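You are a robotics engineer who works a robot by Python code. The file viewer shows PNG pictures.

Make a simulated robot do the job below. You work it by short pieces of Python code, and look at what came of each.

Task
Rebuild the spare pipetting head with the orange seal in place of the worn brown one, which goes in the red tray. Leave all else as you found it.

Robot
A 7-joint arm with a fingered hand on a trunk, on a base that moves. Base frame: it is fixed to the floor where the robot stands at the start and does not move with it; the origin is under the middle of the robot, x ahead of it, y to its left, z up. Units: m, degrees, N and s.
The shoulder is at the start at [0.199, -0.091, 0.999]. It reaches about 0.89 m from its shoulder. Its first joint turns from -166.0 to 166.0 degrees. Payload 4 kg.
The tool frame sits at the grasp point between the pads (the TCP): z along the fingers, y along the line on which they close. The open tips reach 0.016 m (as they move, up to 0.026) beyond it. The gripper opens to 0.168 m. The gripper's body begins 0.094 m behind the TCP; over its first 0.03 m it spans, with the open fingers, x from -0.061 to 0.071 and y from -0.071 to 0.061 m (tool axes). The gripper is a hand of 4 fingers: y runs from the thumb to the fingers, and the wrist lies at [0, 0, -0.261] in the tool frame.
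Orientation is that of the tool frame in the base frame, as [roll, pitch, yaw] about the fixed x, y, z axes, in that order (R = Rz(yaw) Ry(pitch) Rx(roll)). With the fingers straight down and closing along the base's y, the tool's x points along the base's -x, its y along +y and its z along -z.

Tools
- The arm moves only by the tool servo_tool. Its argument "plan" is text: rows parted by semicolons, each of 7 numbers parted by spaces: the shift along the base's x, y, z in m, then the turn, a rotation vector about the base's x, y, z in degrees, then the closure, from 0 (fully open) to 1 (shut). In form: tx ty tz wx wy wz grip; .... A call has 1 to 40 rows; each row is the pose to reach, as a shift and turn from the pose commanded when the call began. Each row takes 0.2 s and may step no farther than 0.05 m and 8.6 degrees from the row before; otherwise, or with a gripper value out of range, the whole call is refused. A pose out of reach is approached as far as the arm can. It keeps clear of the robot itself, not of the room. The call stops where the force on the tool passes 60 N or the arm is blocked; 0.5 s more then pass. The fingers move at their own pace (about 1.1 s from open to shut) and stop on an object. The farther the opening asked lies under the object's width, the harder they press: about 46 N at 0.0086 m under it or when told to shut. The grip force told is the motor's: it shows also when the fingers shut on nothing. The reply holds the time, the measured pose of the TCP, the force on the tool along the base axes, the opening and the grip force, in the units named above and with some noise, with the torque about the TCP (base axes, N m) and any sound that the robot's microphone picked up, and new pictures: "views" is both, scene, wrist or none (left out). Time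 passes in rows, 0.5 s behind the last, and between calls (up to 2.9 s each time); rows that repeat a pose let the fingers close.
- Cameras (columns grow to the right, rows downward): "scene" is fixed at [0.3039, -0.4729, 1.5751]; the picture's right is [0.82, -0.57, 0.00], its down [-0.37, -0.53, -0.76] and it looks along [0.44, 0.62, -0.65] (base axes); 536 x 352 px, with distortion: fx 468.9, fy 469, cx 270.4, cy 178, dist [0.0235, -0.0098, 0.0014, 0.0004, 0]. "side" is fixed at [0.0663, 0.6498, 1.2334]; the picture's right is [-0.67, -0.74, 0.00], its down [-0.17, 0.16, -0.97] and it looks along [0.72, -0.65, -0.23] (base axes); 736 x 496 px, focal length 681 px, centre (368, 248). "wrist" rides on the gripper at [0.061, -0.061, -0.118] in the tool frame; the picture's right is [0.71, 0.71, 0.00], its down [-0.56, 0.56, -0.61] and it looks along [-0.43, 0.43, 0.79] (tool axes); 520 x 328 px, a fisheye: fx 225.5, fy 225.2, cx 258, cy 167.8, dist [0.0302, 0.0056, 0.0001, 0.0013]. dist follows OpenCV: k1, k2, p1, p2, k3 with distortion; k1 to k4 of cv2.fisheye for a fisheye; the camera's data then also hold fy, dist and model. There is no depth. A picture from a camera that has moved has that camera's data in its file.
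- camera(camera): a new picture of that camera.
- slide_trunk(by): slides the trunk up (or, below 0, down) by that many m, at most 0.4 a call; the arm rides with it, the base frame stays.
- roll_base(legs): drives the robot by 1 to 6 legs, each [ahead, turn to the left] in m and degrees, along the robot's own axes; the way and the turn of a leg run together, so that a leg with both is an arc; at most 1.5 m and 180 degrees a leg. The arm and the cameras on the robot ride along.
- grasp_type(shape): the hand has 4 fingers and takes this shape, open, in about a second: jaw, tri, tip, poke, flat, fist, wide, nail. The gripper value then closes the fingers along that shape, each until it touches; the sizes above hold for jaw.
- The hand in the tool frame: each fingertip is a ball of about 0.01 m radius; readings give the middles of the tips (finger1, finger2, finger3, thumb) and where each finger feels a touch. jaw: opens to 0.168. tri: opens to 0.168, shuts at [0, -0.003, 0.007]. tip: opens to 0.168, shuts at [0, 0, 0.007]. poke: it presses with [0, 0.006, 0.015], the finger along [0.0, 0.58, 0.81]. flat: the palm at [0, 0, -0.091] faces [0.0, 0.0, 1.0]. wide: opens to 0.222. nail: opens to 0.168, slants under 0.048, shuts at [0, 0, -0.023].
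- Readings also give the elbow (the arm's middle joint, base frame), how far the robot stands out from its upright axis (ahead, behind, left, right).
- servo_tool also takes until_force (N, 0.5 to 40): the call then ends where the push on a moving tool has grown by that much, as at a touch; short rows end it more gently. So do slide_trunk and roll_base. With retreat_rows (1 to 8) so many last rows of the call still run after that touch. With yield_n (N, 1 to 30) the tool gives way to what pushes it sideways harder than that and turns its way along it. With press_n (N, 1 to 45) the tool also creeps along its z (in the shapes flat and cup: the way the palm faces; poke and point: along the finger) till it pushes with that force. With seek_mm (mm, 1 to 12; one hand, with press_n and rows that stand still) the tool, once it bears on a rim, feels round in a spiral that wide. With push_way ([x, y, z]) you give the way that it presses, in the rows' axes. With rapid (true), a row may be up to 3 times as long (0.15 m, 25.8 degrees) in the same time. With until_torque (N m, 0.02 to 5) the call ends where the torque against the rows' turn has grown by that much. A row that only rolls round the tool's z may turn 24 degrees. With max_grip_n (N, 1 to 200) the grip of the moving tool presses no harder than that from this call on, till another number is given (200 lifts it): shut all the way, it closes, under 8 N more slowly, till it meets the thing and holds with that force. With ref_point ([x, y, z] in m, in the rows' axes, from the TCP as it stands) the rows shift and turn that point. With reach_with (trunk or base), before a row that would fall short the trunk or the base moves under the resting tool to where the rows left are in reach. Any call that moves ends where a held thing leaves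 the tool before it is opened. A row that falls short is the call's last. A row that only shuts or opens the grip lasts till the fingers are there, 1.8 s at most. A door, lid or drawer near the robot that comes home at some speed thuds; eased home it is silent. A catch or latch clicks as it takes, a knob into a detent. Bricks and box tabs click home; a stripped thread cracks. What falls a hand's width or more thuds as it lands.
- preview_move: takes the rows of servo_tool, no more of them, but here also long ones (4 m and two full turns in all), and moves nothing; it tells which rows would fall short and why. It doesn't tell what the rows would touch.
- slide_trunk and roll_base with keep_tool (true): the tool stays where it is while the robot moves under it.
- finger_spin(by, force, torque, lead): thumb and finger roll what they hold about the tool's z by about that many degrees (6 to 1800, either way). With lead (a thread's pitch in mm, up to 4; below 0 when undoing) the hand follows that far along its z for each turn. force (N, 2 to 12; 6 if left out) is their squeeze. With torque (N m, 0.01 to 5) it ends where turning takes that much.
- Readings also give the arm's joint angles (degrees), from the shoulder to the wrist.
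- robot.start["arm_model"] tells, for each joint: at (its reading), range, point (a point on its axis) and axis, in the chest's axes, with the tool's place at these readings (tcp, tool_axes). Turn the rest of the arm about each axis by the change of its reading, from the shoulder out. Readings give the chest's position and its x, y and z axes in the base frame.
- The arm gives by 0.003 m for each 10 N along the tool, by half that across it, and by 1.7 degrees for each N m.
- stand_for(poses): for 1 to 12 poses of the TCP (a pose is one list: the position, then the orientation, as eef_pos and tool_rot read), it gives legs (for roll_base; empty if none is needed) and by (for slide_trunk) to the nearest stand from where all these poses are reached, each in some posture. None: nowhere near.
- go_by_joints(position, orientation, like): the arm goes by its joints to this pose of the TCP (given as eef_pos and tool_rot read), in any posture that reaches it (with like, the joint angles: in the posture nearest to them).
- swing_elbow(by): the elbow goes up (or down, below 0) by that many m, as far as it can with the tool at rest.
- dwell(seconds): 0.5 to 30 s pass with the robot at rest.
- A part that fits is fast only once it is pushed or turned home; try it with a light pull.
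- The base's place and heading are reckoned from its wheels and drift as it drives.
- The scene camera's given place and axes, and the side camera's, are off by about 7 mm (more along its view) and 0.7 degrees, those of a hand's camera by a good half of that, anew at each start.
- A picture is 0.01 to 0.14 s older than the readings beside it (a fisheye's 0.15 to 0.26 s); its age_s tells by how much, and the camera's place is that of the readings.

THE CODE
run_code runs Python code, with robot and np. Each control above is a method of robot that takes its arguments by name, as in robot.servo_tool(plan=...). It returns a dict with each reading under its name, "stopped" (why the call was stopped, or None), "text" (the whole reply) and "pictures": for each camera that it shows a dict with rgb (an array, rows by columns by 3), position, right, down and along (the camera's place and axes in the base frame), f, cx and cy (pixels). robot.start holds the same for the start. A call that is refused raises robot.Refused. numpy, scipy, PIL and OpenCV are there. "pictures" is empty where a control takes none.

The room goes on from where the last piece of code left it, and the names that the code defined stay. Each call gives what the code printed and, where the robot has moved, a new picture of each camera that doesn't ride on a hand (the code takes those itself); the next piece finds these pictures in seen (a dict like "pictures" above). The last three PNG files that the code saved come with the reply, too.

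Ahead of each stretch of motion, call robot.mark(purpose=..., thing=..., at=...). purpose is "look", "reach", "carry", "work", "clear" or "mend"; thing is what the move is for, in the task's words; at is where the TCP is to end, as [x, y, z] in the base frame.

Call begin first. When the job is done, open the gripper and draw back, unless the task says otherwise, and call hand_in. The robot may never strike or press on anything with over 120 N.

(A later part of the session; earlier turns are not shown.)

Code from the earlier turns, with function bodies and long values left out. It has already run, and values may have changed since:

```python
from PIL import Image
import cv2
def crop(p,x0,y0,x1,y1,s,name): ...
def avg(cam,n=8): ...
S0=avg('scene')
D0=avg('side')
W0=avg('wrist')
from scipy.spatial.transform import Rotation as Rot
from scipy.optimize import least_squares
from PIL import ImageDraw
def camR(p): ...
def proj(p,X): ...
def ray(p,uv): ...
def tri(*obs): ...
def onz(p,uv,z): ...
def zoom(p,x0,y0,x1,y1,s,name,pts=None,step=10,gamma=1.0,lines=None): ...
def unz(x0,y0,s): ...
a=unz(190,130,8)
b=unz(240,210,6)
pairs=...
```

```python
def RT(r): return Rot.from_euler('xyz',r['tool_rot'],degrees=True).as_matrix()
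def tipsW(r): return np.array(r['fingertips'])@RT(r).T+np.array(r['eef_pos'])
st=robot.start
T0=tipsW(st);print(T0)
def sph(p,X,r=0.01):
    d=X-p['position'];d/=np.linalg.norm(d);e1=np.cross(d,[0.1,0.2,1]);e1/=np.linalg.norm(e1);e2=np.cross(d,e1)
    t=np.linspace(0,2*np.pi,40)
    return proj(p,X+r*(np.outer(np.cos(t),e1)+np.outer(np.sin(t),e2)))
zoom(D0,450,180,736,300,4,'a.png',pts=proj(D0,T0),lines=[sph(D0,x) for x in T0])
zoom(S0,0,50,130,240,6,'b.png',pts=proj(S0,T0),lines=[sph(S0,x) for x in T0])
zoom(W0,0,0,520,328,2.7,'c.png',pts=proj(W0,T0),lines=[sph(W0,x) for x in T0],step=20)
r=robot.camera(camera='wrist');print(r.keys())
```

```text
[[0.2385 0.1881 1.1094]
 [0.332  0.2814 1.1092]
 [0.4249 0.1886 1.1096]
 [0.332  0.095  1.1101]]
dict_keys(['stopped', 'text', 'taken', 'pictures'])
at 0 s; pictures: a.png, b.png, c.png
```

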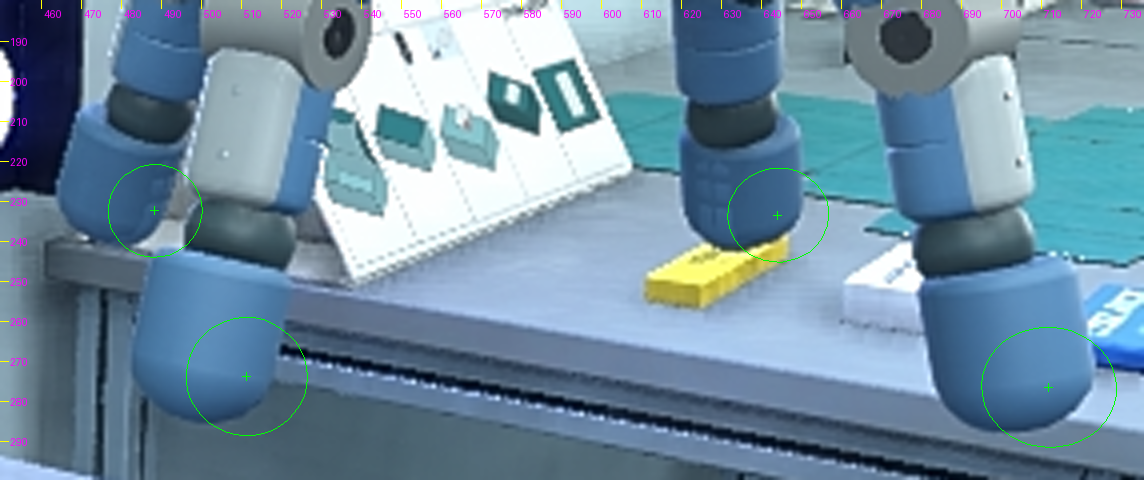

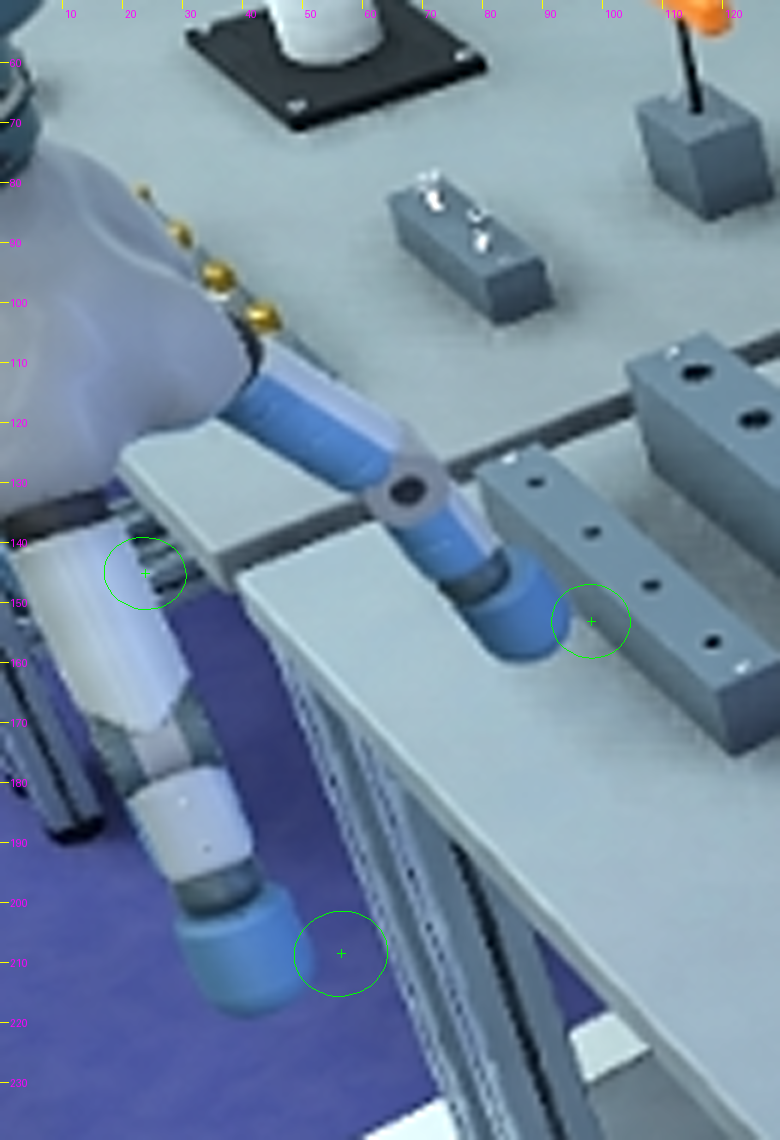

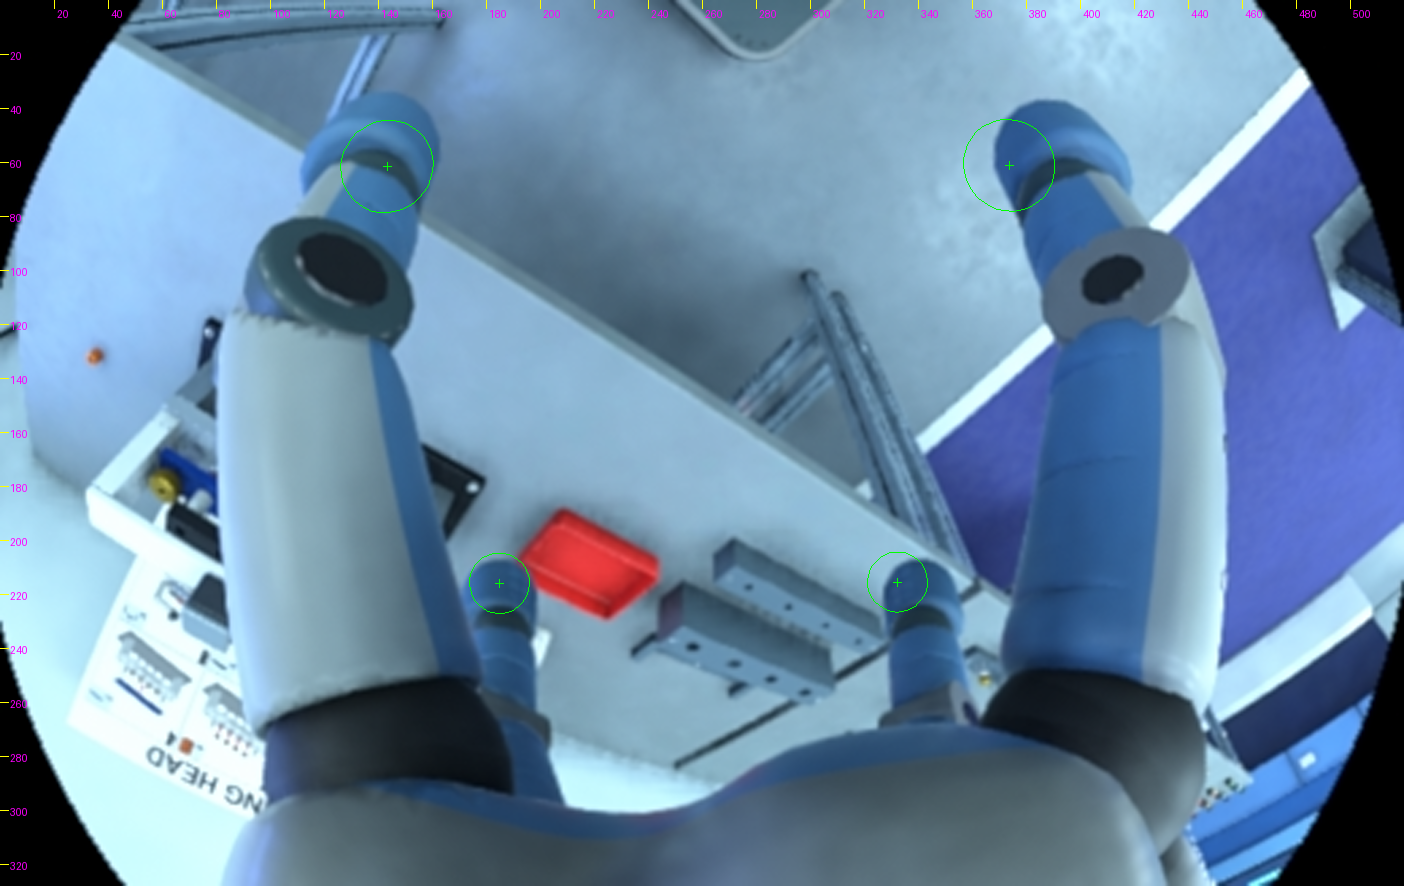

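```python
W0=avg('wrist',24)
zoom(W0,160,160,340,290,7,'a.png')
zoom(S0,70,95,215,200,9,'b.png')
zoom(W0,20,100,110,290,6,'c.png')
```

```text
at 0 s; pictures: a.png, b.png, c.png
```

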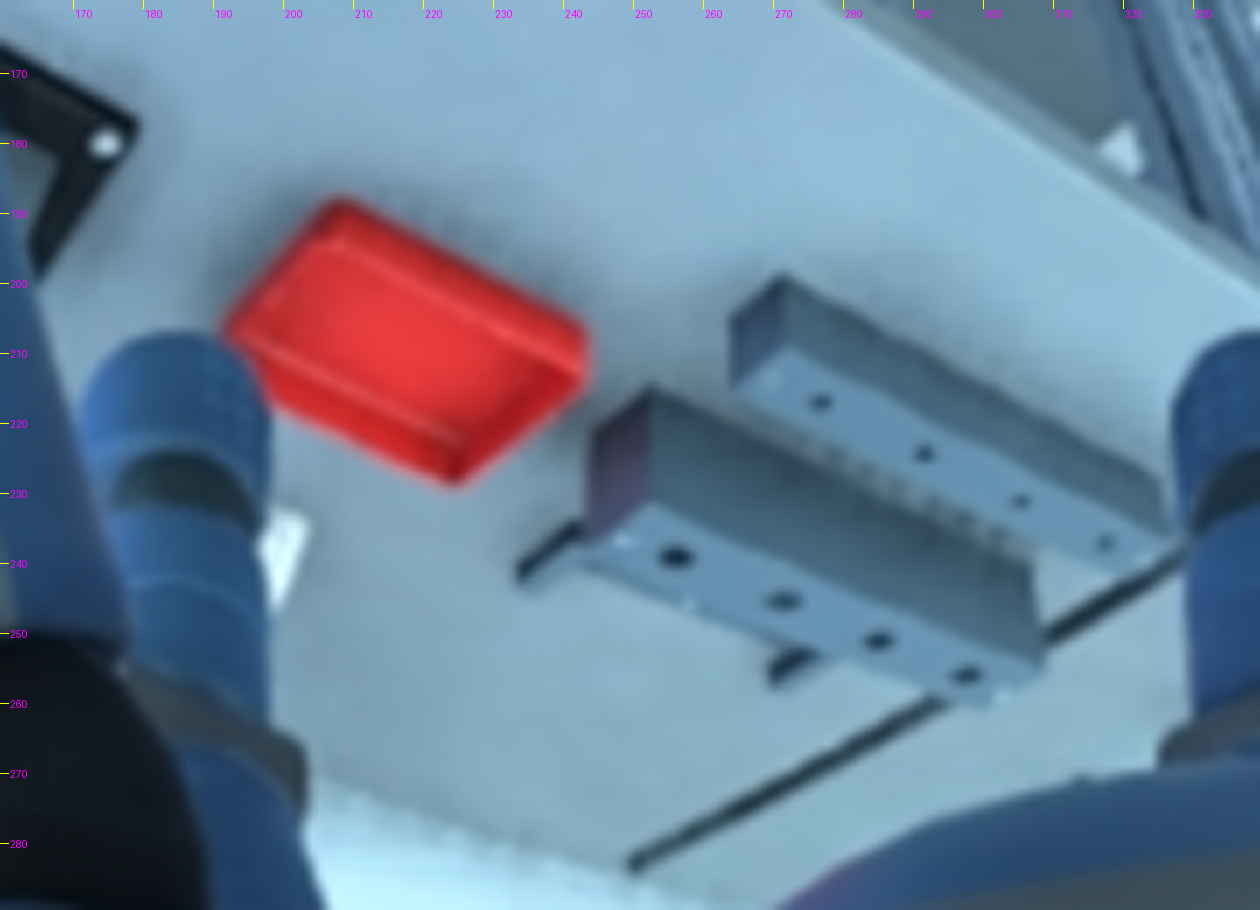

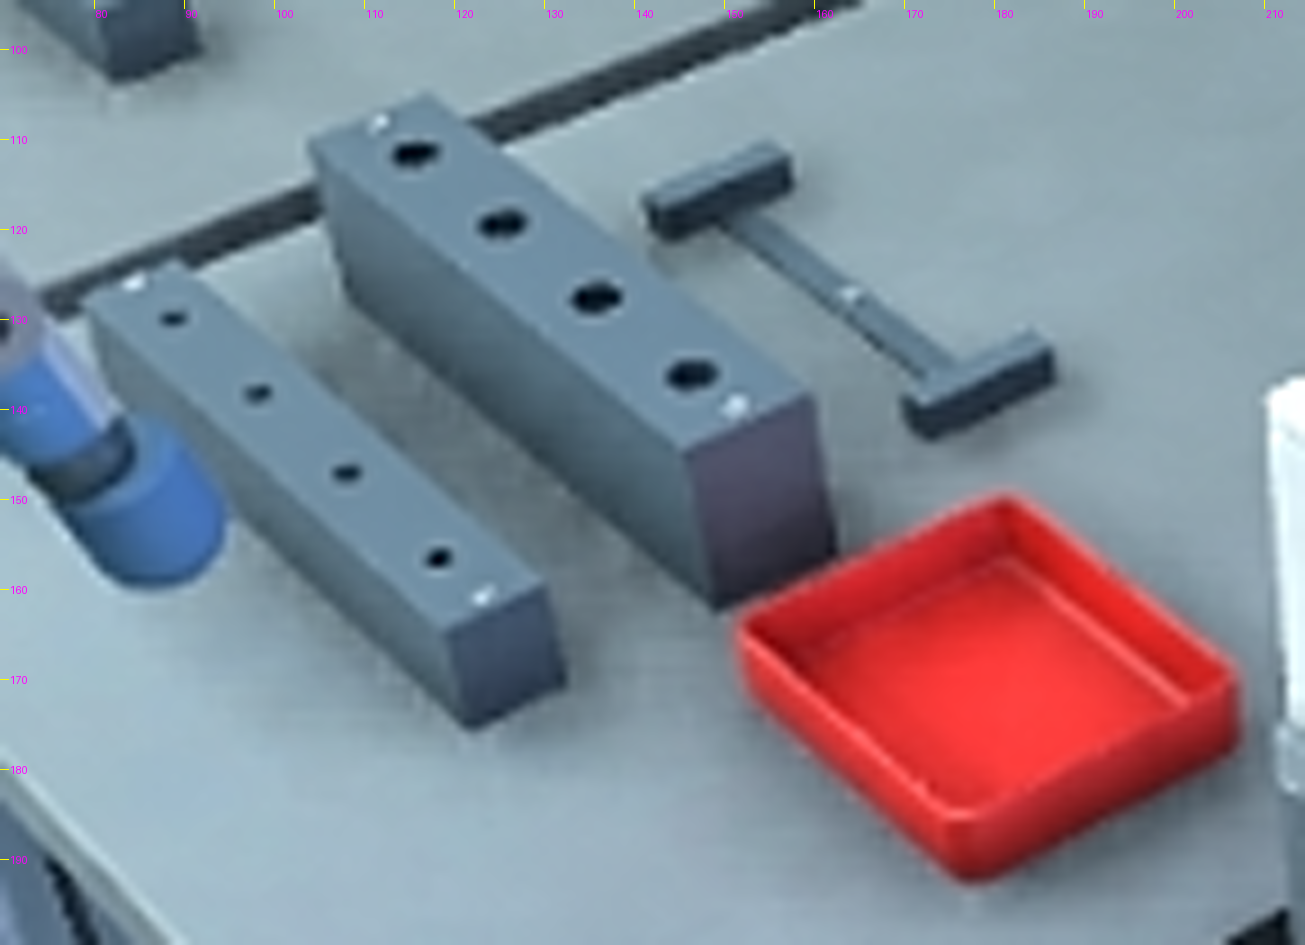

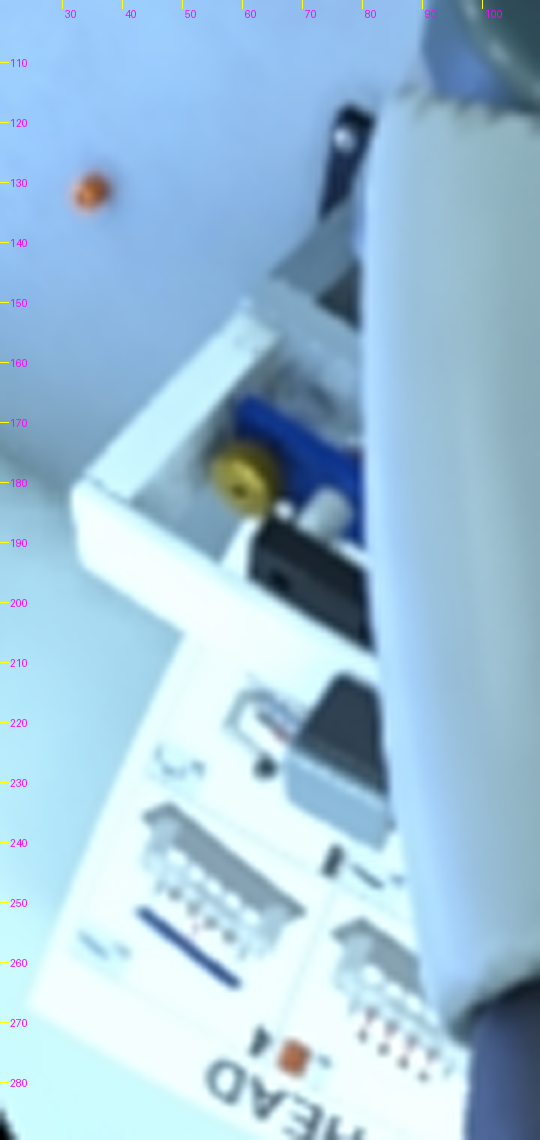

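```python
def blob(p,uv,r=4,dark=True,ch=None):
    im=p['rgb'].astype(float); g=im.mean(2) if ch is None else ch(im)
    uv=np.array(uv,float)
    for it in range(4):
        x0,y0=int(round(uv[0])),int(round(uv[1]));R=int(np.ceil(r))+1
        ys,xs=np.mgrid[y0-R:y0+R+1,x0-R:x0+R+1];w=g[y0-R:y0+R+1,x0-R:x0+R+1]
        d=np.hypot(xs-uv[0],ys-uv[1]);bg=np.median(w[(d>r-1)&(d<=r+.5)])
        v=(bg-w) if dark else (w-bg); v=v*(d<=r); v=np.clip(v-0.25*v.max(),0,None)
        uv=np.array([(v*xs).sum(),(v*ys).sum()])/v.sum()
    return uv
wa=unz(160,160,7);sb=unz(70,95,9);wc=unz(20,100,6);dc=unz(440,90,4);sf=unz(0,50,6);wf=unz(0,0,2.7);dz=unz(0,380,4)
VIEWS={'S0':('scene',S0,None),'D0':('side',D0,None),'W0':('wrist',W0,st)}
OBS=[]  # (view, point, uv, sigma)
def ob(v,k,uv,s=0.5): OBS.append((v,k,np.array(uv,float),s))
for k,(u,v) in pairs.items():
    if k=='seal':continue
    sg=0.4 if 'screw' in k else 0.8
    ob('S0',k,u,sg);ob('D0',k,v,sg)
ob('S0','sealtop',(384.9,281.1),.3);ob('D0','sealtop',(424.8,308.0),.4);ob('W0','sealtop',(34.0,132.3),1)
ob('W0','screwFL',blob(W0,wa(105,143),3.5,False),.3);ob('W0','screwFR',wc(345,137),.5);ob('W0','nutR',wc(241,490),.5)
for i,(u,v) in enumerate(zip([(439,557),(347,473),(258,393),(173,318)],[(821,402),(924,453),(1020,501),(1105,543)])):
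    ob('S0','s%d'%i,blob(S0,sb(*u),3),.25);ob('W0','s%d'%i,blob(W0,wa(*v),3),.35)
for i,(u,v) in enumerate(zip([(692,374),(596,297),(502,223),(415,153)],[(676,556),(784,600),(879,640),(966,675)])):
    ob('S0','b%d'%i,blob(S0,sb(*u),4),.25);ob('W0','b%d'%i,blob(W0,wa(*v),3.5),.35)
ob('D0','b0',blob(D0,dz(384,351),10),.3)
ob('S0','bscrew0',blob(S0,sb(736,406),2.5,False),.3);ob('D0','bscrew0',dz(477,307),.4);ob('W0','bscrew0',wa(624,540),.5)
ob('S0','bc0',sb(812,394),.6);ob('D0','bc0',dz(457,270),.6)
ob('S0','bc1',sb(685,454),.6);ob('D0','bc1',dz(549,330),.6)
ob('S0','postTL',(180+390/5,20+62/5),.7);ob('D0','postTL',(10+42/4,150+153/4),.7)
ob('S0','postTR',(180+1138/5,20+401/5),.7);ob('D0','postTR',(10+1103/4,150+32/4),.7);ob('W0','postTR',wc(25,1005),1.)
ob('S0','pseal',(180+846/5-.4,20+378/5-.4),.4);ob('D0','pseal',(10+901/4-.4,150+154/4-.4),.4);ob('W0','pseal',wc(293,1057),.4)
# finger dots: (view, finger idx, side sign, uv)
FD=[('D0',2,blob(D0,dc(204,313),8),.4),('D0',1,blob(D0,dc(377,396),9),.5),('D0',0,blob(D0,dc(946,397),9),.4),('D0',3,dc(814,320),1.),
    ('S0',2,blob(S0,sf(407,490),4.5),.3),('W0',3,wf(343,268),1.),('W0',0,blob(W0,wf(1113,279),15),.6)]
# tip ball centres, rough
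FT=[('D0',2,(477.8,228.5),1.5),('D0',1,(501.5,270),1.5),('D0',0,(701.5,272),1.5),('D0',3,(635.2,230),1.5),('S0',2,(87.5,153),1.2),('S0',3,(41,211),1.2),
    ('W0',3,(144.5,51),2),('W0',0,(386,53.5),2),('W0',2,(186,218.5),1.5),('W0',1,(338.5,218.5),1.5)]
E=np.array([[1,0,0],[0,1,0],[-1,0,0],[0,-1,0]],float)
CP0=np.array([0.061,-0.061,-0.118])
def toolcam(p,r):
    R=RT(r);return R.T@(p['position']-np.array(r['eef_pos'])),camR(p)@R
print(toolcam(W0,st))
def corr(kind,p,c):
    R=camR(p);dR=Rot.from_rotvec(c[3:6]).as_matrix();q=dict(p)
    q['position']=np.array(p['position'])+R.T@c[:3];R2=dR@R
    q['right'],q['down'],q['along']=R2;return q
CAL={k:np.zeros(6) for k in('scene','side','wrist')}
PT={}
def BA(extra=None,verbose=True):
    global CAL,PT,FP
    names=[k for k in dict.fromkeys(o[1] for o in OBS) if sum(o[1]==k for o in OBS)>1]
    for k in names:
        if k not in PT: PT[k]=tri(*[(corr(VIEWS[v][0],VIEWS[v][1],CAL[VIEWS[v][0]]),uv) for v,kk,uv,s in OBS if kk==k])[0]
    x0=np.concatenate([CAL['scene'],CAL['side'],CAL['wrist'],[0.082,-0.035,0.012,0.013]]+[PT[k] for k in names])
    idx={k:i for i,k in enumerate(names)}
    R0=RT(st);p0=np.array(st['eef_pos'])
    def res(x,lab=None):
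        c={'scene':x[:6],'side':x[6:12],'wrist':x[12:18]};f=x[18:22];X=x[22:].reshape(-1,3)
        C={v:corr(k,p,c[k]) for v,(k,p,_) in VIEWS.items()}
        out=[x[:3]/.007,x[3:6]/.012,x[6:9]/.007,x[9:12]/.012,x[12:15]/.004,x[15:18]/.007]
        for v in VIEWS:
            oo=[o for o in OBS if o[0]==v and o[1] in idx]
            if not oo: continue
            e=proj(C[v],X[[idx[o[1]] for o in oo]])-np.array([o[2] for o in oo])
            out.append((e/np.array([o[3] for o in oo])[:,None]).ravel())
            if lab is not None: lab+= [(v,o[1],np.round(ee,1)) for o,ee in zip(oo,e)]
        for v,i,uv,s in FD:
            t=np.cross([0,0,1],E[i]);P_=E[i]*f[0]+[0,0,f[1]]
            sg=np.sign((R0.T@(C[v]['position']-p0)-P_)@t)
            e=proj(C[v],p0+R0@(P_+sg*t*(f[3] if i==3 else f[2])))[0]-uv;out.append(e/s)
            if lab is not None: lab.append((v,'dot%d'%i,np.round(e,1)))
        for v,i,uv,s in FT:
            e=proj(C[v],p0+R0@(E[i]*0.0933+[0,0,0.0067]))[0]-uv;out.append(e/s)
            if lab is not None: lab.append((v,'tip%d'%i,np.round(e,1)))
        if extra: out.append(extra({k:X[i] for k,i in idx.items()}))
        return np.concatenate(out)
    s=least_squares(res,x0,loss='soft_l1',x_scale=0.01)
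    x=s.x;CAL={'scene':x[:6],'side':x[6:12],'wrist':x[12:18]};FP=x[18:22]
    for k,i in idx.items():PT[k]=x[22+3*i:25+3*i]
    cov=np.linalg.inv(s.jac.T@s.jac);sd=np.sqrt(np.diag(cov))
    lab=[];res(x,lab)
    print('cost',s.cost,[l for l in lab if np.abs(l[2]).max()>1.0])
    for j,k in enumerate(CAL):print(k,np.round(CAL[k][:3]*1000,1),np.round(np.degrees(CAL[k][3:]),2),'sd',np.round(sd[6*j:6*j+3]*1000,1),np.round(np.degrees(sd[6*j+3:6*j+6]),2))
    print('FP',FP)
    if verbose:
        for k,i in idx.items():print(k,np.round(PT[k],4),np.round(sd[22+3*i:25+3*i]*1000,1))
def lev(P):
    o=[P['screwFL'][2]-P['screwFR'][2],P['deckFLtop'][2]-P['deckFRtop'][2],P['postTL'][2]-P['postTR'][2]]
    o+=[P['s%d'%i][2]-P['s0'][2] for i in(1,2,3)]+[P['b%d'%i][2]-P['b0'][2] for i in(1,2,3)]
    return np.array(o)/0.0003
BA(lev)
```

```text
(array([ 0.0599, -0.0609, -0.1178]), array([[ 0.70759865,  0.70661387, -0.00099499],
       [-0.55670558,  0.55661313, -0.61665284],
       [-0.43518162,  0.43689663,  0.78723458]]))
cost 16.634737343827776 [('W0', 'sealtop', array([-1.1,  0. ])), ('D0', 'tip2', array([1.5, 0.6])), ('S0', 'tip2', array([-1.5,  0.5])), ('W0', 'tip3', array([-0.9,  4.8])), ('W0', 'tip0', array([0.6, 5.6]))]
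scene [ 0.8  0.2 13.3] [-0.13 -0.91  0.08] sd [3.4 1.9 5.3] [0.15 0.23 0.2 ]
side [ 3.8 -0.8  0.8] [ 0.33 -0.42 -0.14] sd [2.1 1.2 3. ] [0.12 0.21 0.13]
wrist [-3.9 -1.6  7.6] [ 0.06 -0.03  0.2 ] sd [0.5 0.5 0.9] [0.13 0.19 0.19]
FP [ 0.07556101 -0.04873363  0.01052672  0.01050503]
screwFL [0.6367 0.2235 0.8621] [2.3 1.4 1.9]
screwFR [ 0.6704 -0.0359  0.8621] [2.7 2.3 2. ]
motFL [0.6763 0.1135 1.0612] [2.6 2.  1.5]
motFR [0.6808 0.0789 1.0616] [2.6 2.  1.5]
motBL [0.7095 0.1183 1.061 ] [2.8 2.  1.5]
postL_Fbot [0.6587 0.1945 0.8609] [2.7 1.9 2.2]
postR_Fbot_in [ 0.6831 -0.0034  0.861 ] [2.9 2.5 2.3]
postR_Fbot_out [ 0.6869 -0.0241  0.8609] [3.  2.6 2.3]
deckFLtop [0.6551 0.2155 0.935 ] [2.6 1.8 1.7]
deckFRtop [ 0.6865 -0.0238  0.935 ] [2.9 2.5 1.7]
bridgeFLtop [0.6609 0.2152 1.0264] [2.5 1.8 1.4]
bridgeFRtop [ 0.6899 -0.021   1.0271] [2.8 2.4 1.7]
nutR [0.7041 0.017  0.9842] [2.9 2.2 1.7]
sealtop [ 0.8032 -0.1549  0.8638] [3.7 3.3 2.4]
s0 [0.5388 0.454  0.8853] [2.2 2.7 2.4]
s1 [0.5328 0.5031 0.8854] [2.3 3.1 2.4]
s2 [0.5267 0.5528 0.8853] [2.4 3.4 2.4]
s3 [0.5202 0.6012 0.8853] [2.5 3.7 2.5]
b0 [0.6178 0.464  0.9063] [2.4 1.9 1.8]
b1 [0.6115 0.5131 0.9063] [2.5 2.5 1.8]
b2 [0.6053 0.5624 0.9064] [2.6 2.7 1.8]
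b3 [0.599  0.6115 0.9063] [2.7 3.  1.8]
bscrew0 [0.6207 0.4422 0.9072] [2.4 1.8 1.8]
bc0 [0.6408 0.4384 0.9061] [2.7 1.9 1.9]
bc1 [0.6023 0.4335 0.9059] [2.5 1.9 1.9]
postTL [0.9146 0.4165 1.1132] [4.3 2.6 1.6]
postTR [0.9686 0.0027 1.1132] [4.6 3.  1.6]
pseal [0.9345 0.1196 1.08  ] [4.1 2.5 1.6]
at 0 s; pictures: none, as the robot has not moved
```

```python
def C(p,kind): return corr(kind,p,CAL[kind])
Sc=C(S0,'scene');Dc=C(D0,'side');Wc=C(W0,'wrist')
U=PT['screwFL']-PT['screwFR'];U[2]=0;U/=np.linalg.norm(U);V=np.array([U[1],-U[0],0]);print(U,V,np.degrees(np.arctan2(V[1],V[0])))
BL=onz(Dc,b(98,1115),0.8621);BR=onz(Sc,a(1030,964),0.8621)
H=(BL+BR+PT['screwFL']+PT['screwFR'])/4;H[2]=0;print('H',H,BL,BR)
def hf(X): X=np.array(X)-H;return np.round(np.array([X@U,X@V,X[2]]),4)
def fh(u,v,z): return H+u*U+v*V+np.array([0,0,z])
def onv(p,uv,v=0):
    d=ray(p,uv);t=(v-(p['position']-H)@V)/(d@V);return p['position']+t*d
for k in pairs:
    if k in PT: print(k,hf(PT[k]))
c=unz(295,250,10)
for k,uv in dict(yh1=c(284,264),yh2=c(484,203),yh3=c(668,146),yh4=c(845,93),p1bot=c(290,547),p2bot=c(488,478),p3bot=c(672,417),p4bot=c(848,350),nutL=c(125,476),nutR=c(992,200),cup1bot=c(295,800),cup3bot=c(668,652),cup3top=c(668,545),tip1=b(512,958),tip3=b(734,858),studRbot=c(981,530)).items():
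    print(k,hf(onv(Dc,uv)))
zt=onv(Dc,c(284,264))[2]
for k,uv in dict(yFL=c(285,303),yBL=c(143,276),yFR=c(970,92),yBR=c(850,66)).items(): print(k,hf(onz(Dc,uv,zt)))
for k,uv in dict(yFLbot=c(285,405)).items(): print(k,hf(onv(Dc,uv,-0.011)))
for k,uv in dict(plFRtop=c(1142,308),plFRbot=c(1142,357),plFLt=c(140,675)).items(): print(k,hf(onv(Dc,uv,-0.015)))
print('plate FL scene',hf(onz(Sc,a(240,302),0.967)))
print('px size',np.linalg.norm(H+[0,0,.98]-Dc['position'])/681)
for k,uv in dict(r1=sb(642,195),r2=sb(775,140),r3=sb(793,160),r4=sb(665,215),r5=sb(902,395),r6=sb(1035,330),r7=sb(1055,350),r8=sb(925,415)).items(): print(k,np.round(onz(Sc,uv,0.862),4))
print('restscrew',onz(Sc,sb(851,293),0.854))
for k,uv in dict(t1=sb(738,627),t2=sb(1005,492),t3=sb(1238,675),t4=sb(965,820)).items(): print(k,np.round(onz(Sc,uv,0.874),4))
for k,uv in dict(tabFL=(39,145.5),tabBR=(515,253),tabF=(230,351),tabR=(450,351),postBR=(180+808/5,20+1073/5),postfoot=(180+1076/5,20+870/5)).items(): print(k,np.round(onz(Sc,uv,0.85),4))
print('postBL',onz(Dc,(10+390/4,150+1128/4),0.85))
```

```text
[-0.12862831  0.99169287  0.        ] [0.99169287 0.12862831 0.        ] 7.39033505343462
H [0.69489747 0.0988869  0.        ] [0.72011164 0.23386881 0.8621    ] [ 0.75236695 -0.02585811  0.8621    ]
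screwFL [ 0.131  -0.0417  0.8621]
screwFR [-0.1305 -0.0417  0.8621]
motFL [ 0.0169 -0.0165  1.0612]
motFR [-0.018  -0.0165  1.0616]
motBL [0.0174 0.0169 1.061 ]
postL_Fbot [ 0.0995 -0.0236  0.8609]
postR_Fbot_in [-0.0999 -0.0248  0.861 ]
postR_Fbot_out [-0.1209 -0.0237  0.8609]
deckFLtop [ 0.1208 -0.0245  0.935 ]
deckFRtop [-0.1206 -0.0241  0.935 ]
bridgeFLtop [ 0.1198 -0.0187  1.0264]
bridgeFRtop [-0.1182 -0.0203  1.0271]
nutR [-0.0824 -0.0014  0.9842]
yh1 [ 0.0539 -0.      1.0042]
yh2 [0.0179 0.     1.0042]
yh3 [-0.0173  0.      1.0043]
yh4 [-0.0532  0.      1.0042]
p1bot [0.0537 0.     0.9682]
p2bot [0.0177 0.     0.9681]
p3bot [-0.0179  0.      0.9676]
p4bot [-0.054   0.      0.9684]
nutL [0.0816 0.     0.9842]
nutR [-0.0851  0.      0.9826]
cup1bot [0.0536 0.     0.9353]
cup3bot [-0.0169  0.      0.9356]
cup3top [-0.017   0.      0.9503]
tip1 [0.0532 0.     0.8823]
tip3 [-0.0178  0.      0.8822]
studRbot [-0.0832  0.      0.9356]
yFL [ 0.0658 -0.0117  1.0042]
yBL [0.0686 0.0094 1.0042]
yFR [-0.064  -0.0126  1.0042]
yBR [-0.0645  0.0083  1.0042]
yFLbot [ 0.0655 -0.011   0.9914]
plFRtop [-0.0996 -0.015   0.9668]
plFRbot [-0.0998 -0.015   0.9597]
plFLt [ 0.0945 -0.015   0.9662]
plate FL scene [ 0.0972 -0.0176  0.967 ]
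px size 0.0012815240303492826
r1 [0.6659 0.6226 0.862 ]
r2 [0.7124 0.6285 0.862 ]
r3 [0.7119 0.6148 0.862 ]
r4 [0.667  0.6083 0.862 ]
r5 [0.6833 0.4831 0.862 ]
r6 [0.7297 0.4906 0.862 ]
r7 [0.7297 0.4782 0.862 ]
r8 [0.6842 0.4705 0.862 ]
restscrew [0.69868204 0.54984859 0.854     ]
t1 [0.5949 0.3967 0.874 ]
t2 [0.6794 0.4097 0.874 ]
t3 [0.6919 0.3046 0.874 ]
t4 [0.608  0.2937 0.874 ]
tabFL [0.4045 0.6597 0.85  ]
tabBR [ 1.0767 -0.249   0.85  ]
tabF [ 0.5007 -0.1007  0.85  ]
tabR [ 0.7968 -0.3094  0.85  ]
postBR [ 0.8267 -0.0139  0.85  ]
postfoot [1.0122 0.0093 0.85  ]
postBL [0.77642462 0.39484975 0.85      ]
at 0 s; pictures: none, as the robot has not moved
```

```python
A0=np.degrees(np.arctan2(V[1],V[0]))
def pose(p,yaw): return [float(x) for x in p]+[180,0,float((yaw+180)%360-180)]
poses={'bridgeUp':pose(fh(0,0,1.15),180+A0),'bridgeDown':pose(fh(-0.22,-0.14,0.97),180+A0),
'pistUp':pose(fh(-0.054,0,1.08),135+A0),'s3up':pose(PT['s3']+[0,0,0.12],135+A0),'s0':pose(PT['s0']+[0,0,0.03],135+A0),
'rest':pose([0.699,0.55,0.878],90+A0),'restUp':pose([0.699,0.55,0.96],90+A0),'seal':pose([0.803,-0.155,0.87],135+A0),'sealUp':pose([0.803,-0.155,0.95],135+A0),'tray':pose([0.644,0.351,0.89],135+A0)}
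for k,p in poses.items():
    r=robot.stand_for(poses=[p]);print(k,r['text'])
r=robot.stand_for(poses=list(poses.values()));print(r['text'])
r=robot.stand_for(poses=[p for k,p in poses.items() if 'rest' not in k]);print(r['text'])
```

```text
bridgeUp legs: [[0.0, 18.4], [0.2372, 0.0], [0.0, -18.4]]
by: 0.0
bridgeDown legs: []
by: 0.0
pistUp legs: [[0.0, 26.6], [0.1677, 0.0], [0.0, -26.6]]
by: 0.0
s3up legs: [[0.0, 63.4], [0.3354, 0.0], [0.0, -63.4]]
by: 0.0
s0 legs: [[0.0, 63.4], [0.1677, 0.0], [0.0, -63.4]]
by: 0.0
rest legs: [[0.0, 63.4], [0.3354, 0.0], [0.0, -63.4]]
by: 0.0
restUp legs: [[0.0, 53.1], [0.375, 0.0], [0.0, -53.1]]
by: 0.0
seal legs: [[0.15, 0.0]]
by: 0.0
sealUp legs: [[0.15, 0.0]]
by: 0.0
tray legs: [[0.0, 26.6], [0.1677, 0.0], [0.0, -26.6]]
by: 0.0
legs: [[0.0, 45.0], [0.3182, 0.0], [0.0, -30.0]]
by: 0.0
legs: [[0.0, 45.0], [0.3182, 0.0], [0.0, -45.0]]
by: 0.0
at 0 s; pictures: scene, side
```

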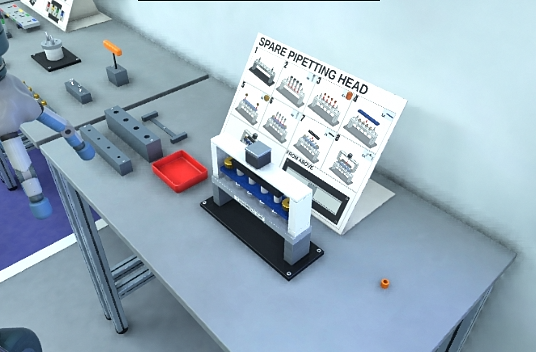

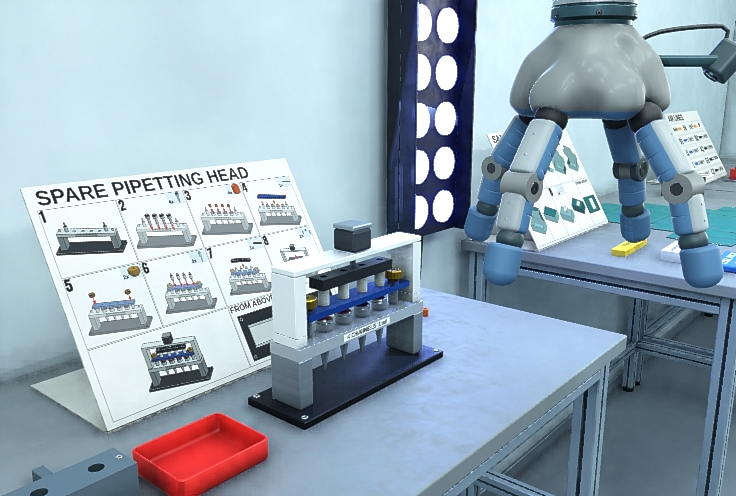

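```python
AM=robot.start['arm_model']
def FK(q,full=False):
    T=np.eye(4);pts=[]
    for i in range(7):
        ax=np.array(AM['axis'][i],float);ax/=np.linalg.norm(ax);p=np.array(AM['point'][i])
        pts.append(T[:3,:3]@p+T[:3,3])
        R=Rot.from_rotvec(ax*np.radians(q[i]-AM['at'][i])).as_matrix();M=np.eye(4);M[:3,:3]=R;M[:3,3]=p-R@p;T=T@M
    P_=T[:3,:3]@AM['tcp']+T[:3,3];R_=T[:3,:3]@np.array(AM['tool_axes']).T
    return (P_,R_,pts) if full else (P_,R_)
lo,hi=np.array(AM['range']).T
def IK(p,yaw,base,cz=1.078,q0=None):
    Rb=Rot.from_euler('z',base[2],degrees=True).as_matrix();pl=Rb.T@(np.array(p)-[base[0],base[1],cz]);Rl=Rb.T@Rot.from_euler('xyz',[180,0,yaw],degrees=True).as_matrix()
    q0=np.array(AM['at']) if q0 is None else q0
    def f(q):
        P_,R_=FK(q);return np.concatenate([(P_-pl)*1000,Rot.from_matrix(R_@Rl.T).as_rotvec()*300,(q-q0)*0.002])
    s=least_squares(f,q0,bounds=(lo,hi));return s.x,np.linalg.norm(s.fun[:6])
print('base corner',[np.round(onz(Wc,(280,22),z),3) for z in (0.1,0.2,0.3)])
for base in [(0.225,0.225,15),(0.2,0.22,10),(0.18,0.22,10),(0.18,0.2,7),(0.15,0.2,7)]:
    print(base)
    for k,p in poses.items():
        q,e=IK(p[:3],p[5],base,1.1);print('  ',k,np.round(q),round(e,1))
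for uv in [(332,178),(300,100),(163,8)]: print(np.round(onz(Wc,uv,0.0),3))
```

```text
base corner [array([0.225, 0.218, 0.1  ]), array([0.23, 0.21, 0.2 ]), array([0.234, 0.202, 0.3  ])]
(0.225, 0.225, 15)
   bridgeUp [ 78. -64.   4.  83.  -0.  93. -96.] 0.0
   bridgeDown [143. -87.  61.  29. -84.  90. -54.] 0.0
   pistUp [ 82. -60.   7.  93.   0.  80. -59.] 0.0
   s3up [ 27. -91.  19.  92.  -0.  69.  27.] 0.0
   s0 [  48. -102.   13.  121.   -0.   46.   17.] 0.0
   rest [ 35. -74.  40.  86.   0.  54.  47.] 0.0
   restUp [ 32. -71.  31.  84.   0.  65.  47.] 0.0
   seal [ 79. -35.  55.  60.   0.  65. -81.] 0.0
   sealUp [ 77. -33.  49.  55.   0.  76. -82.] 0.0
   tray [ 60. -88.  18. 120.   0.  42.  -9.] 0.0
(0.2, 0.22, 10)
   bridgeUp [ 71. -63.   8.  78.  -0.  94. -95.] 0.0
   bridgeDown [132. -85.  61.  29. -84.  90. -51.] 0.0
   pistUp [ 75. -60.  11.  88.   0.  81. -58.] 0.0
   s3up [ 22. -88.  23.  87.  -0.  71.  24.] 0.0
   s0 [  45. -100.   17.  115.   -0.   48.   13.] 0.0
   rest [ 28. -71.  43.  80.   0.  57.  45.] 0.0
   restUp [ 25. -68.  35.  77.   0.  68.  45.] 0.0
   seal [ 70. -33.  59.  54.   0.  68. -80.] 0.0
   sealUp [ 68. -30.  52.  49.   0.  79. -81.] 0.0
   tray [ 56. -87.  22. 113.   0.  45. -11.] 0.0
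(0.18, 0.22, 10)
   bridgeUp [ 69. -60.  11.  74.  -0.  95. -96.] 0.0
   bridgeDown [126. -80.  61.  29. -84.  90. -50.] 0.0
   pistUp [ 73. -58.  15.  83.   0.  82. -58.] 0.0
   s3up [ 22. -86.  24.  85.  -0.  71.  21.] 0.0
   s0 [ 45. -97.  19. 112.  -0.  49.  10.] 0.0
   rest [ 26. -67.  45.  76.   0.  58.  43.] 0.0
   restUp [ 24. -64.  37.  74.   0.  69.  43.] 0.0
   seal [ 65. -28.  62.  47.   0.  71. -80.] 0.0
   sealUp [ 62. -24.  57.  41.   0.  82. -81.] 0.0
   tray [ 55. -85.  25. 109.   0.  46. -13.] 0.0
(0.18, 0.2, 7)
   bridgeUp [ 64. -62.  11.  74.  -0.  95. -92.] 0.0
   bridgeDown [  96.  -62.   19.  100.    0.   61. -125.] 0.0
   pistUp [ 70. -60.  14.  84.   0.  82. -55.] 0.0
   s3up [ 16. -83.  27.  80.  -0.  73.  22.] 0.0
   s0 [ 40. -98.  22. 108.  -0.  50.  12.] 0.0
   rest [ 20. -65.  47.  72.   0.  60.  45.] 0.0
   restUp [ 18. -62.  39.  70.   0.  71.  44.] 0.0
   seal [ 65. -33.  60.  52.   0.  69. -77.] 0.0
   sealUp [ 62. -29.  53.  47.   0.  79. -78.] 0.0
   tray [ 51. -86.  27. 106.   0.  47. -10.] 0.0
(0.15, 0.2, 7)
   bridgeUp [ 61. -58.  16.  67.  -0.  97. -94.] 0.0
   bridgeDown [117. -78.  61.  29. -84.  90. -46.] 0.0
   pistUp [ 66. -56.  19.  77.   0.  84. -55.] 0.0
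   s3up [ 16. -79.  29.  77.  -0.  74.  18.] 0.0
   s0 [ 40. -94.  24. 104.  -0.  52.   8.] 0.0
   rest [ 17. -59.  50.  67.   0.  62.  41.] 0.0
   restUp [ 15. -56.  43.  64.   0.  73.  41.] 0.0
   seal [ 56. -23.  66.  40.   0.  74. -78.] 0.0
   sealUp [ 52. -17.  61.  33.   0.  86. -80.] 0.0
   tray [ 50. -82.  30. 100.   0.  50. -13.] 0.0
[0.634 1.265 0.   ]
[0.433 0.627 0.   ]
[ 0.566 -0.275  0.   ]
at 0 s; pictures: none, as the robot has not moved
```

```python
robot.mark(purpose='reach',thing='spare pipetting head',at=[0.483,0.439,1.116])
r=robot.roll_base(legs=[[0,49.0],[0.276,0],[0,-41.6]]);print(r['text'])
r1=r
W1=avg('wrist',16);S1=avg('scene',4);D1=avg('side',4)
print({k:v for k,v in S1.items() if k not in('rgb','all')});print({k:v for k,v in D1.items() if k not in('rgb','all')});print({k:v for k,v in W1.items() if k not in('rgb','all')})
zoom(W1,0,0,520,328,2.7,'a.png',pts=proj(C(W1,'wrist'),list(PT.values())),step=20)
```

```text
clock: 5.9
eef_pos: [0.4976, 0.4259, 1.1164]
tool_rot: [179.9, 0.0, -174.0]
contact_force: [0.0, -0.4, 0.0]
ft_torque: [0.01, -0.03, 0.02]
opening: 0.168
grasp_force: 0.1
shape: jaw
fingertips: [[0.0931, -0.0001, 0.0068], [-0.0004, 0.0932, 0.007], [-0.0933, 0.0004, 0.0066], [-0.0004, -0.0932, 0.0061]]
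joint angles: [34.1, -90.7, -0.2, 90.3, -33.8, 89.9, 0.3]
elbow: [0.4092, 0.1642, 1.3411]
trunk travel left (down, up): [-0.562, 0.028]
robot x, y, heading: [0.183, 0.2025, 6.1]
stands out: [0.438, 0.255, 0.292, 0.267]
chest position: [0.1847, 0.2057, 1.078]
chest axes: [[0.9945, 0.105, 0.0], [-0.105, 0.9945, 0.0001], [0.0, -0.0001, 1.0]]
{'position': array([ 0.3039, -0.4729,  1.5751]), 'right': array([ 0.8184, -0.5747,  0.    ]), 'down': array([-0.372 , -0.5298, -0.7622]), 'along': array([ 0.438 ,  0.6238, -0.6474]), 'f': 468.9, 'cx': 270.4, 'cy': 178.0, 'fy': 469.0, 'dist': array([ 0.0235, -0.0098,  0.0014,  0.0004,  0.    ]), 'model': 'radial', 'age_s': 0.018}
{'position': array([0.0663, 0.6498, 1.2334]), 'right': array([-0.6678, -0.7444,  0.    ]), 'down': array([-0.1734,  0.1555, -0.9725]), 'along': array([ 0.7239, -0.6494, -0.2329]), 'f': 681.4, 'cx': 368.0, 'cy': 248.0, 'age_s': 0.016}
{'position': array([0.4417, 0.3576, 1.234 ]), 'right': array([-0.7766,  0.6299,  0.0014]), 'down': array([0.4975, 0.6119, 0.6148]), 'along': array([ 0.3864,  0.4781, -0.7887]), 'f': 225.5, 'cx': 258.0, 'cy': 167.8, 'fy': 225.2, 'dist': array([0.0302, 0.0056, 0.0001, 0.0013]), 'model': 'fisheye', 'age_s': 0.211}
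at 6 s; pictures: scene, side, a.png
```

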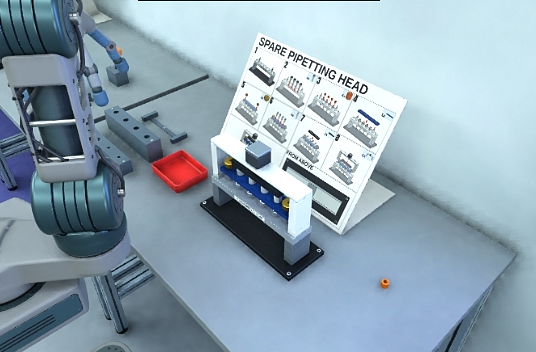

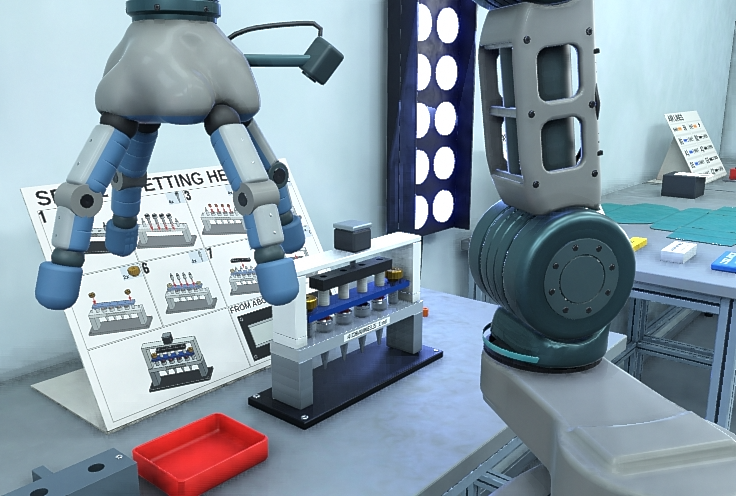

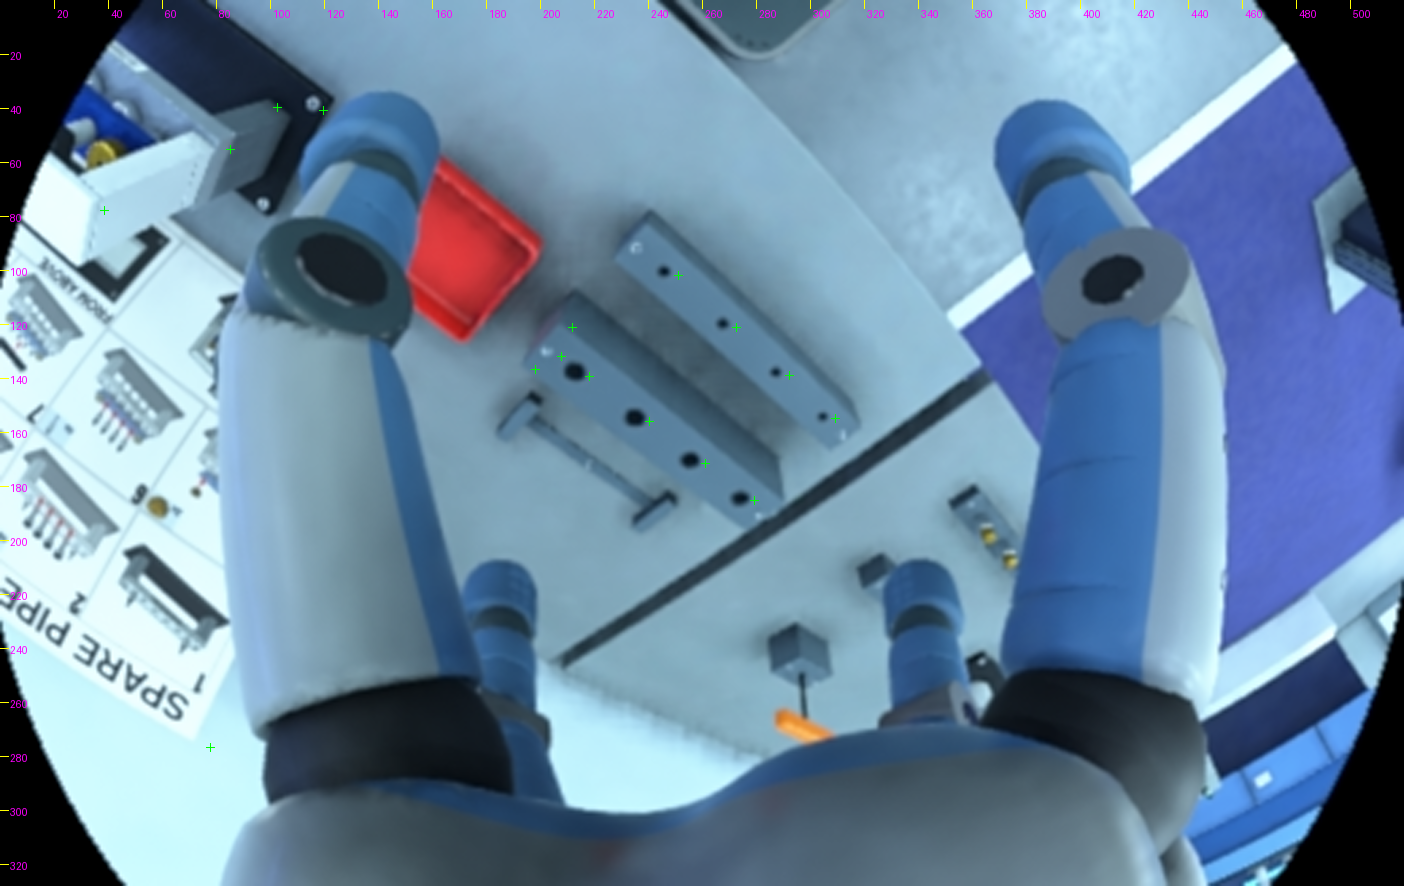

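```python
for i in range(4):
    p=robot.camera(camera='wrist')['pictures']['wrist'];print(p['position'],p['along'],p['right'])
print(toolcam(W1,r1))
zoom(W1,170,70,330,210,8,'a.png')
zoom(D1,20,150,320,320,4.3,'b.png')
zoom(W1,0,0,130,280,5,'c.png')
```

```text
[0.4417 0.3576 1.234 ] [ 0.3864  0.4781 -0.7887] [-0.7766  0.6299  0.0014]
[0.4417 0.3576 1.234 ] [ 0.3864  0.4781 -0.7887] [-0.7766  0.6299  0.0014]
[0.4417 0.3576 1.234 ] [ 0.3864  0.4781 -0.7887] [-0.7766  0.6299  0.0014]
[0.4417 0.3576 1.234 ] [ 0.3864  0.4781 -0.7887] [-0.7766  0.6299  0.0014]
(array([ 0.06273307, -0.06187736, -0.11770818]), array([[ 7.06521143e-01,  7.07691914e-01, -1.73238651e-04],
       [-5.58763479e-01,  5.57688831e-01, -6.13813117e-01],
       [-4.34293966e-01,  4.33768744e-01,  7.89451346e-01]]))
at 6 s; pictures: a.png, b.png, c.png
```

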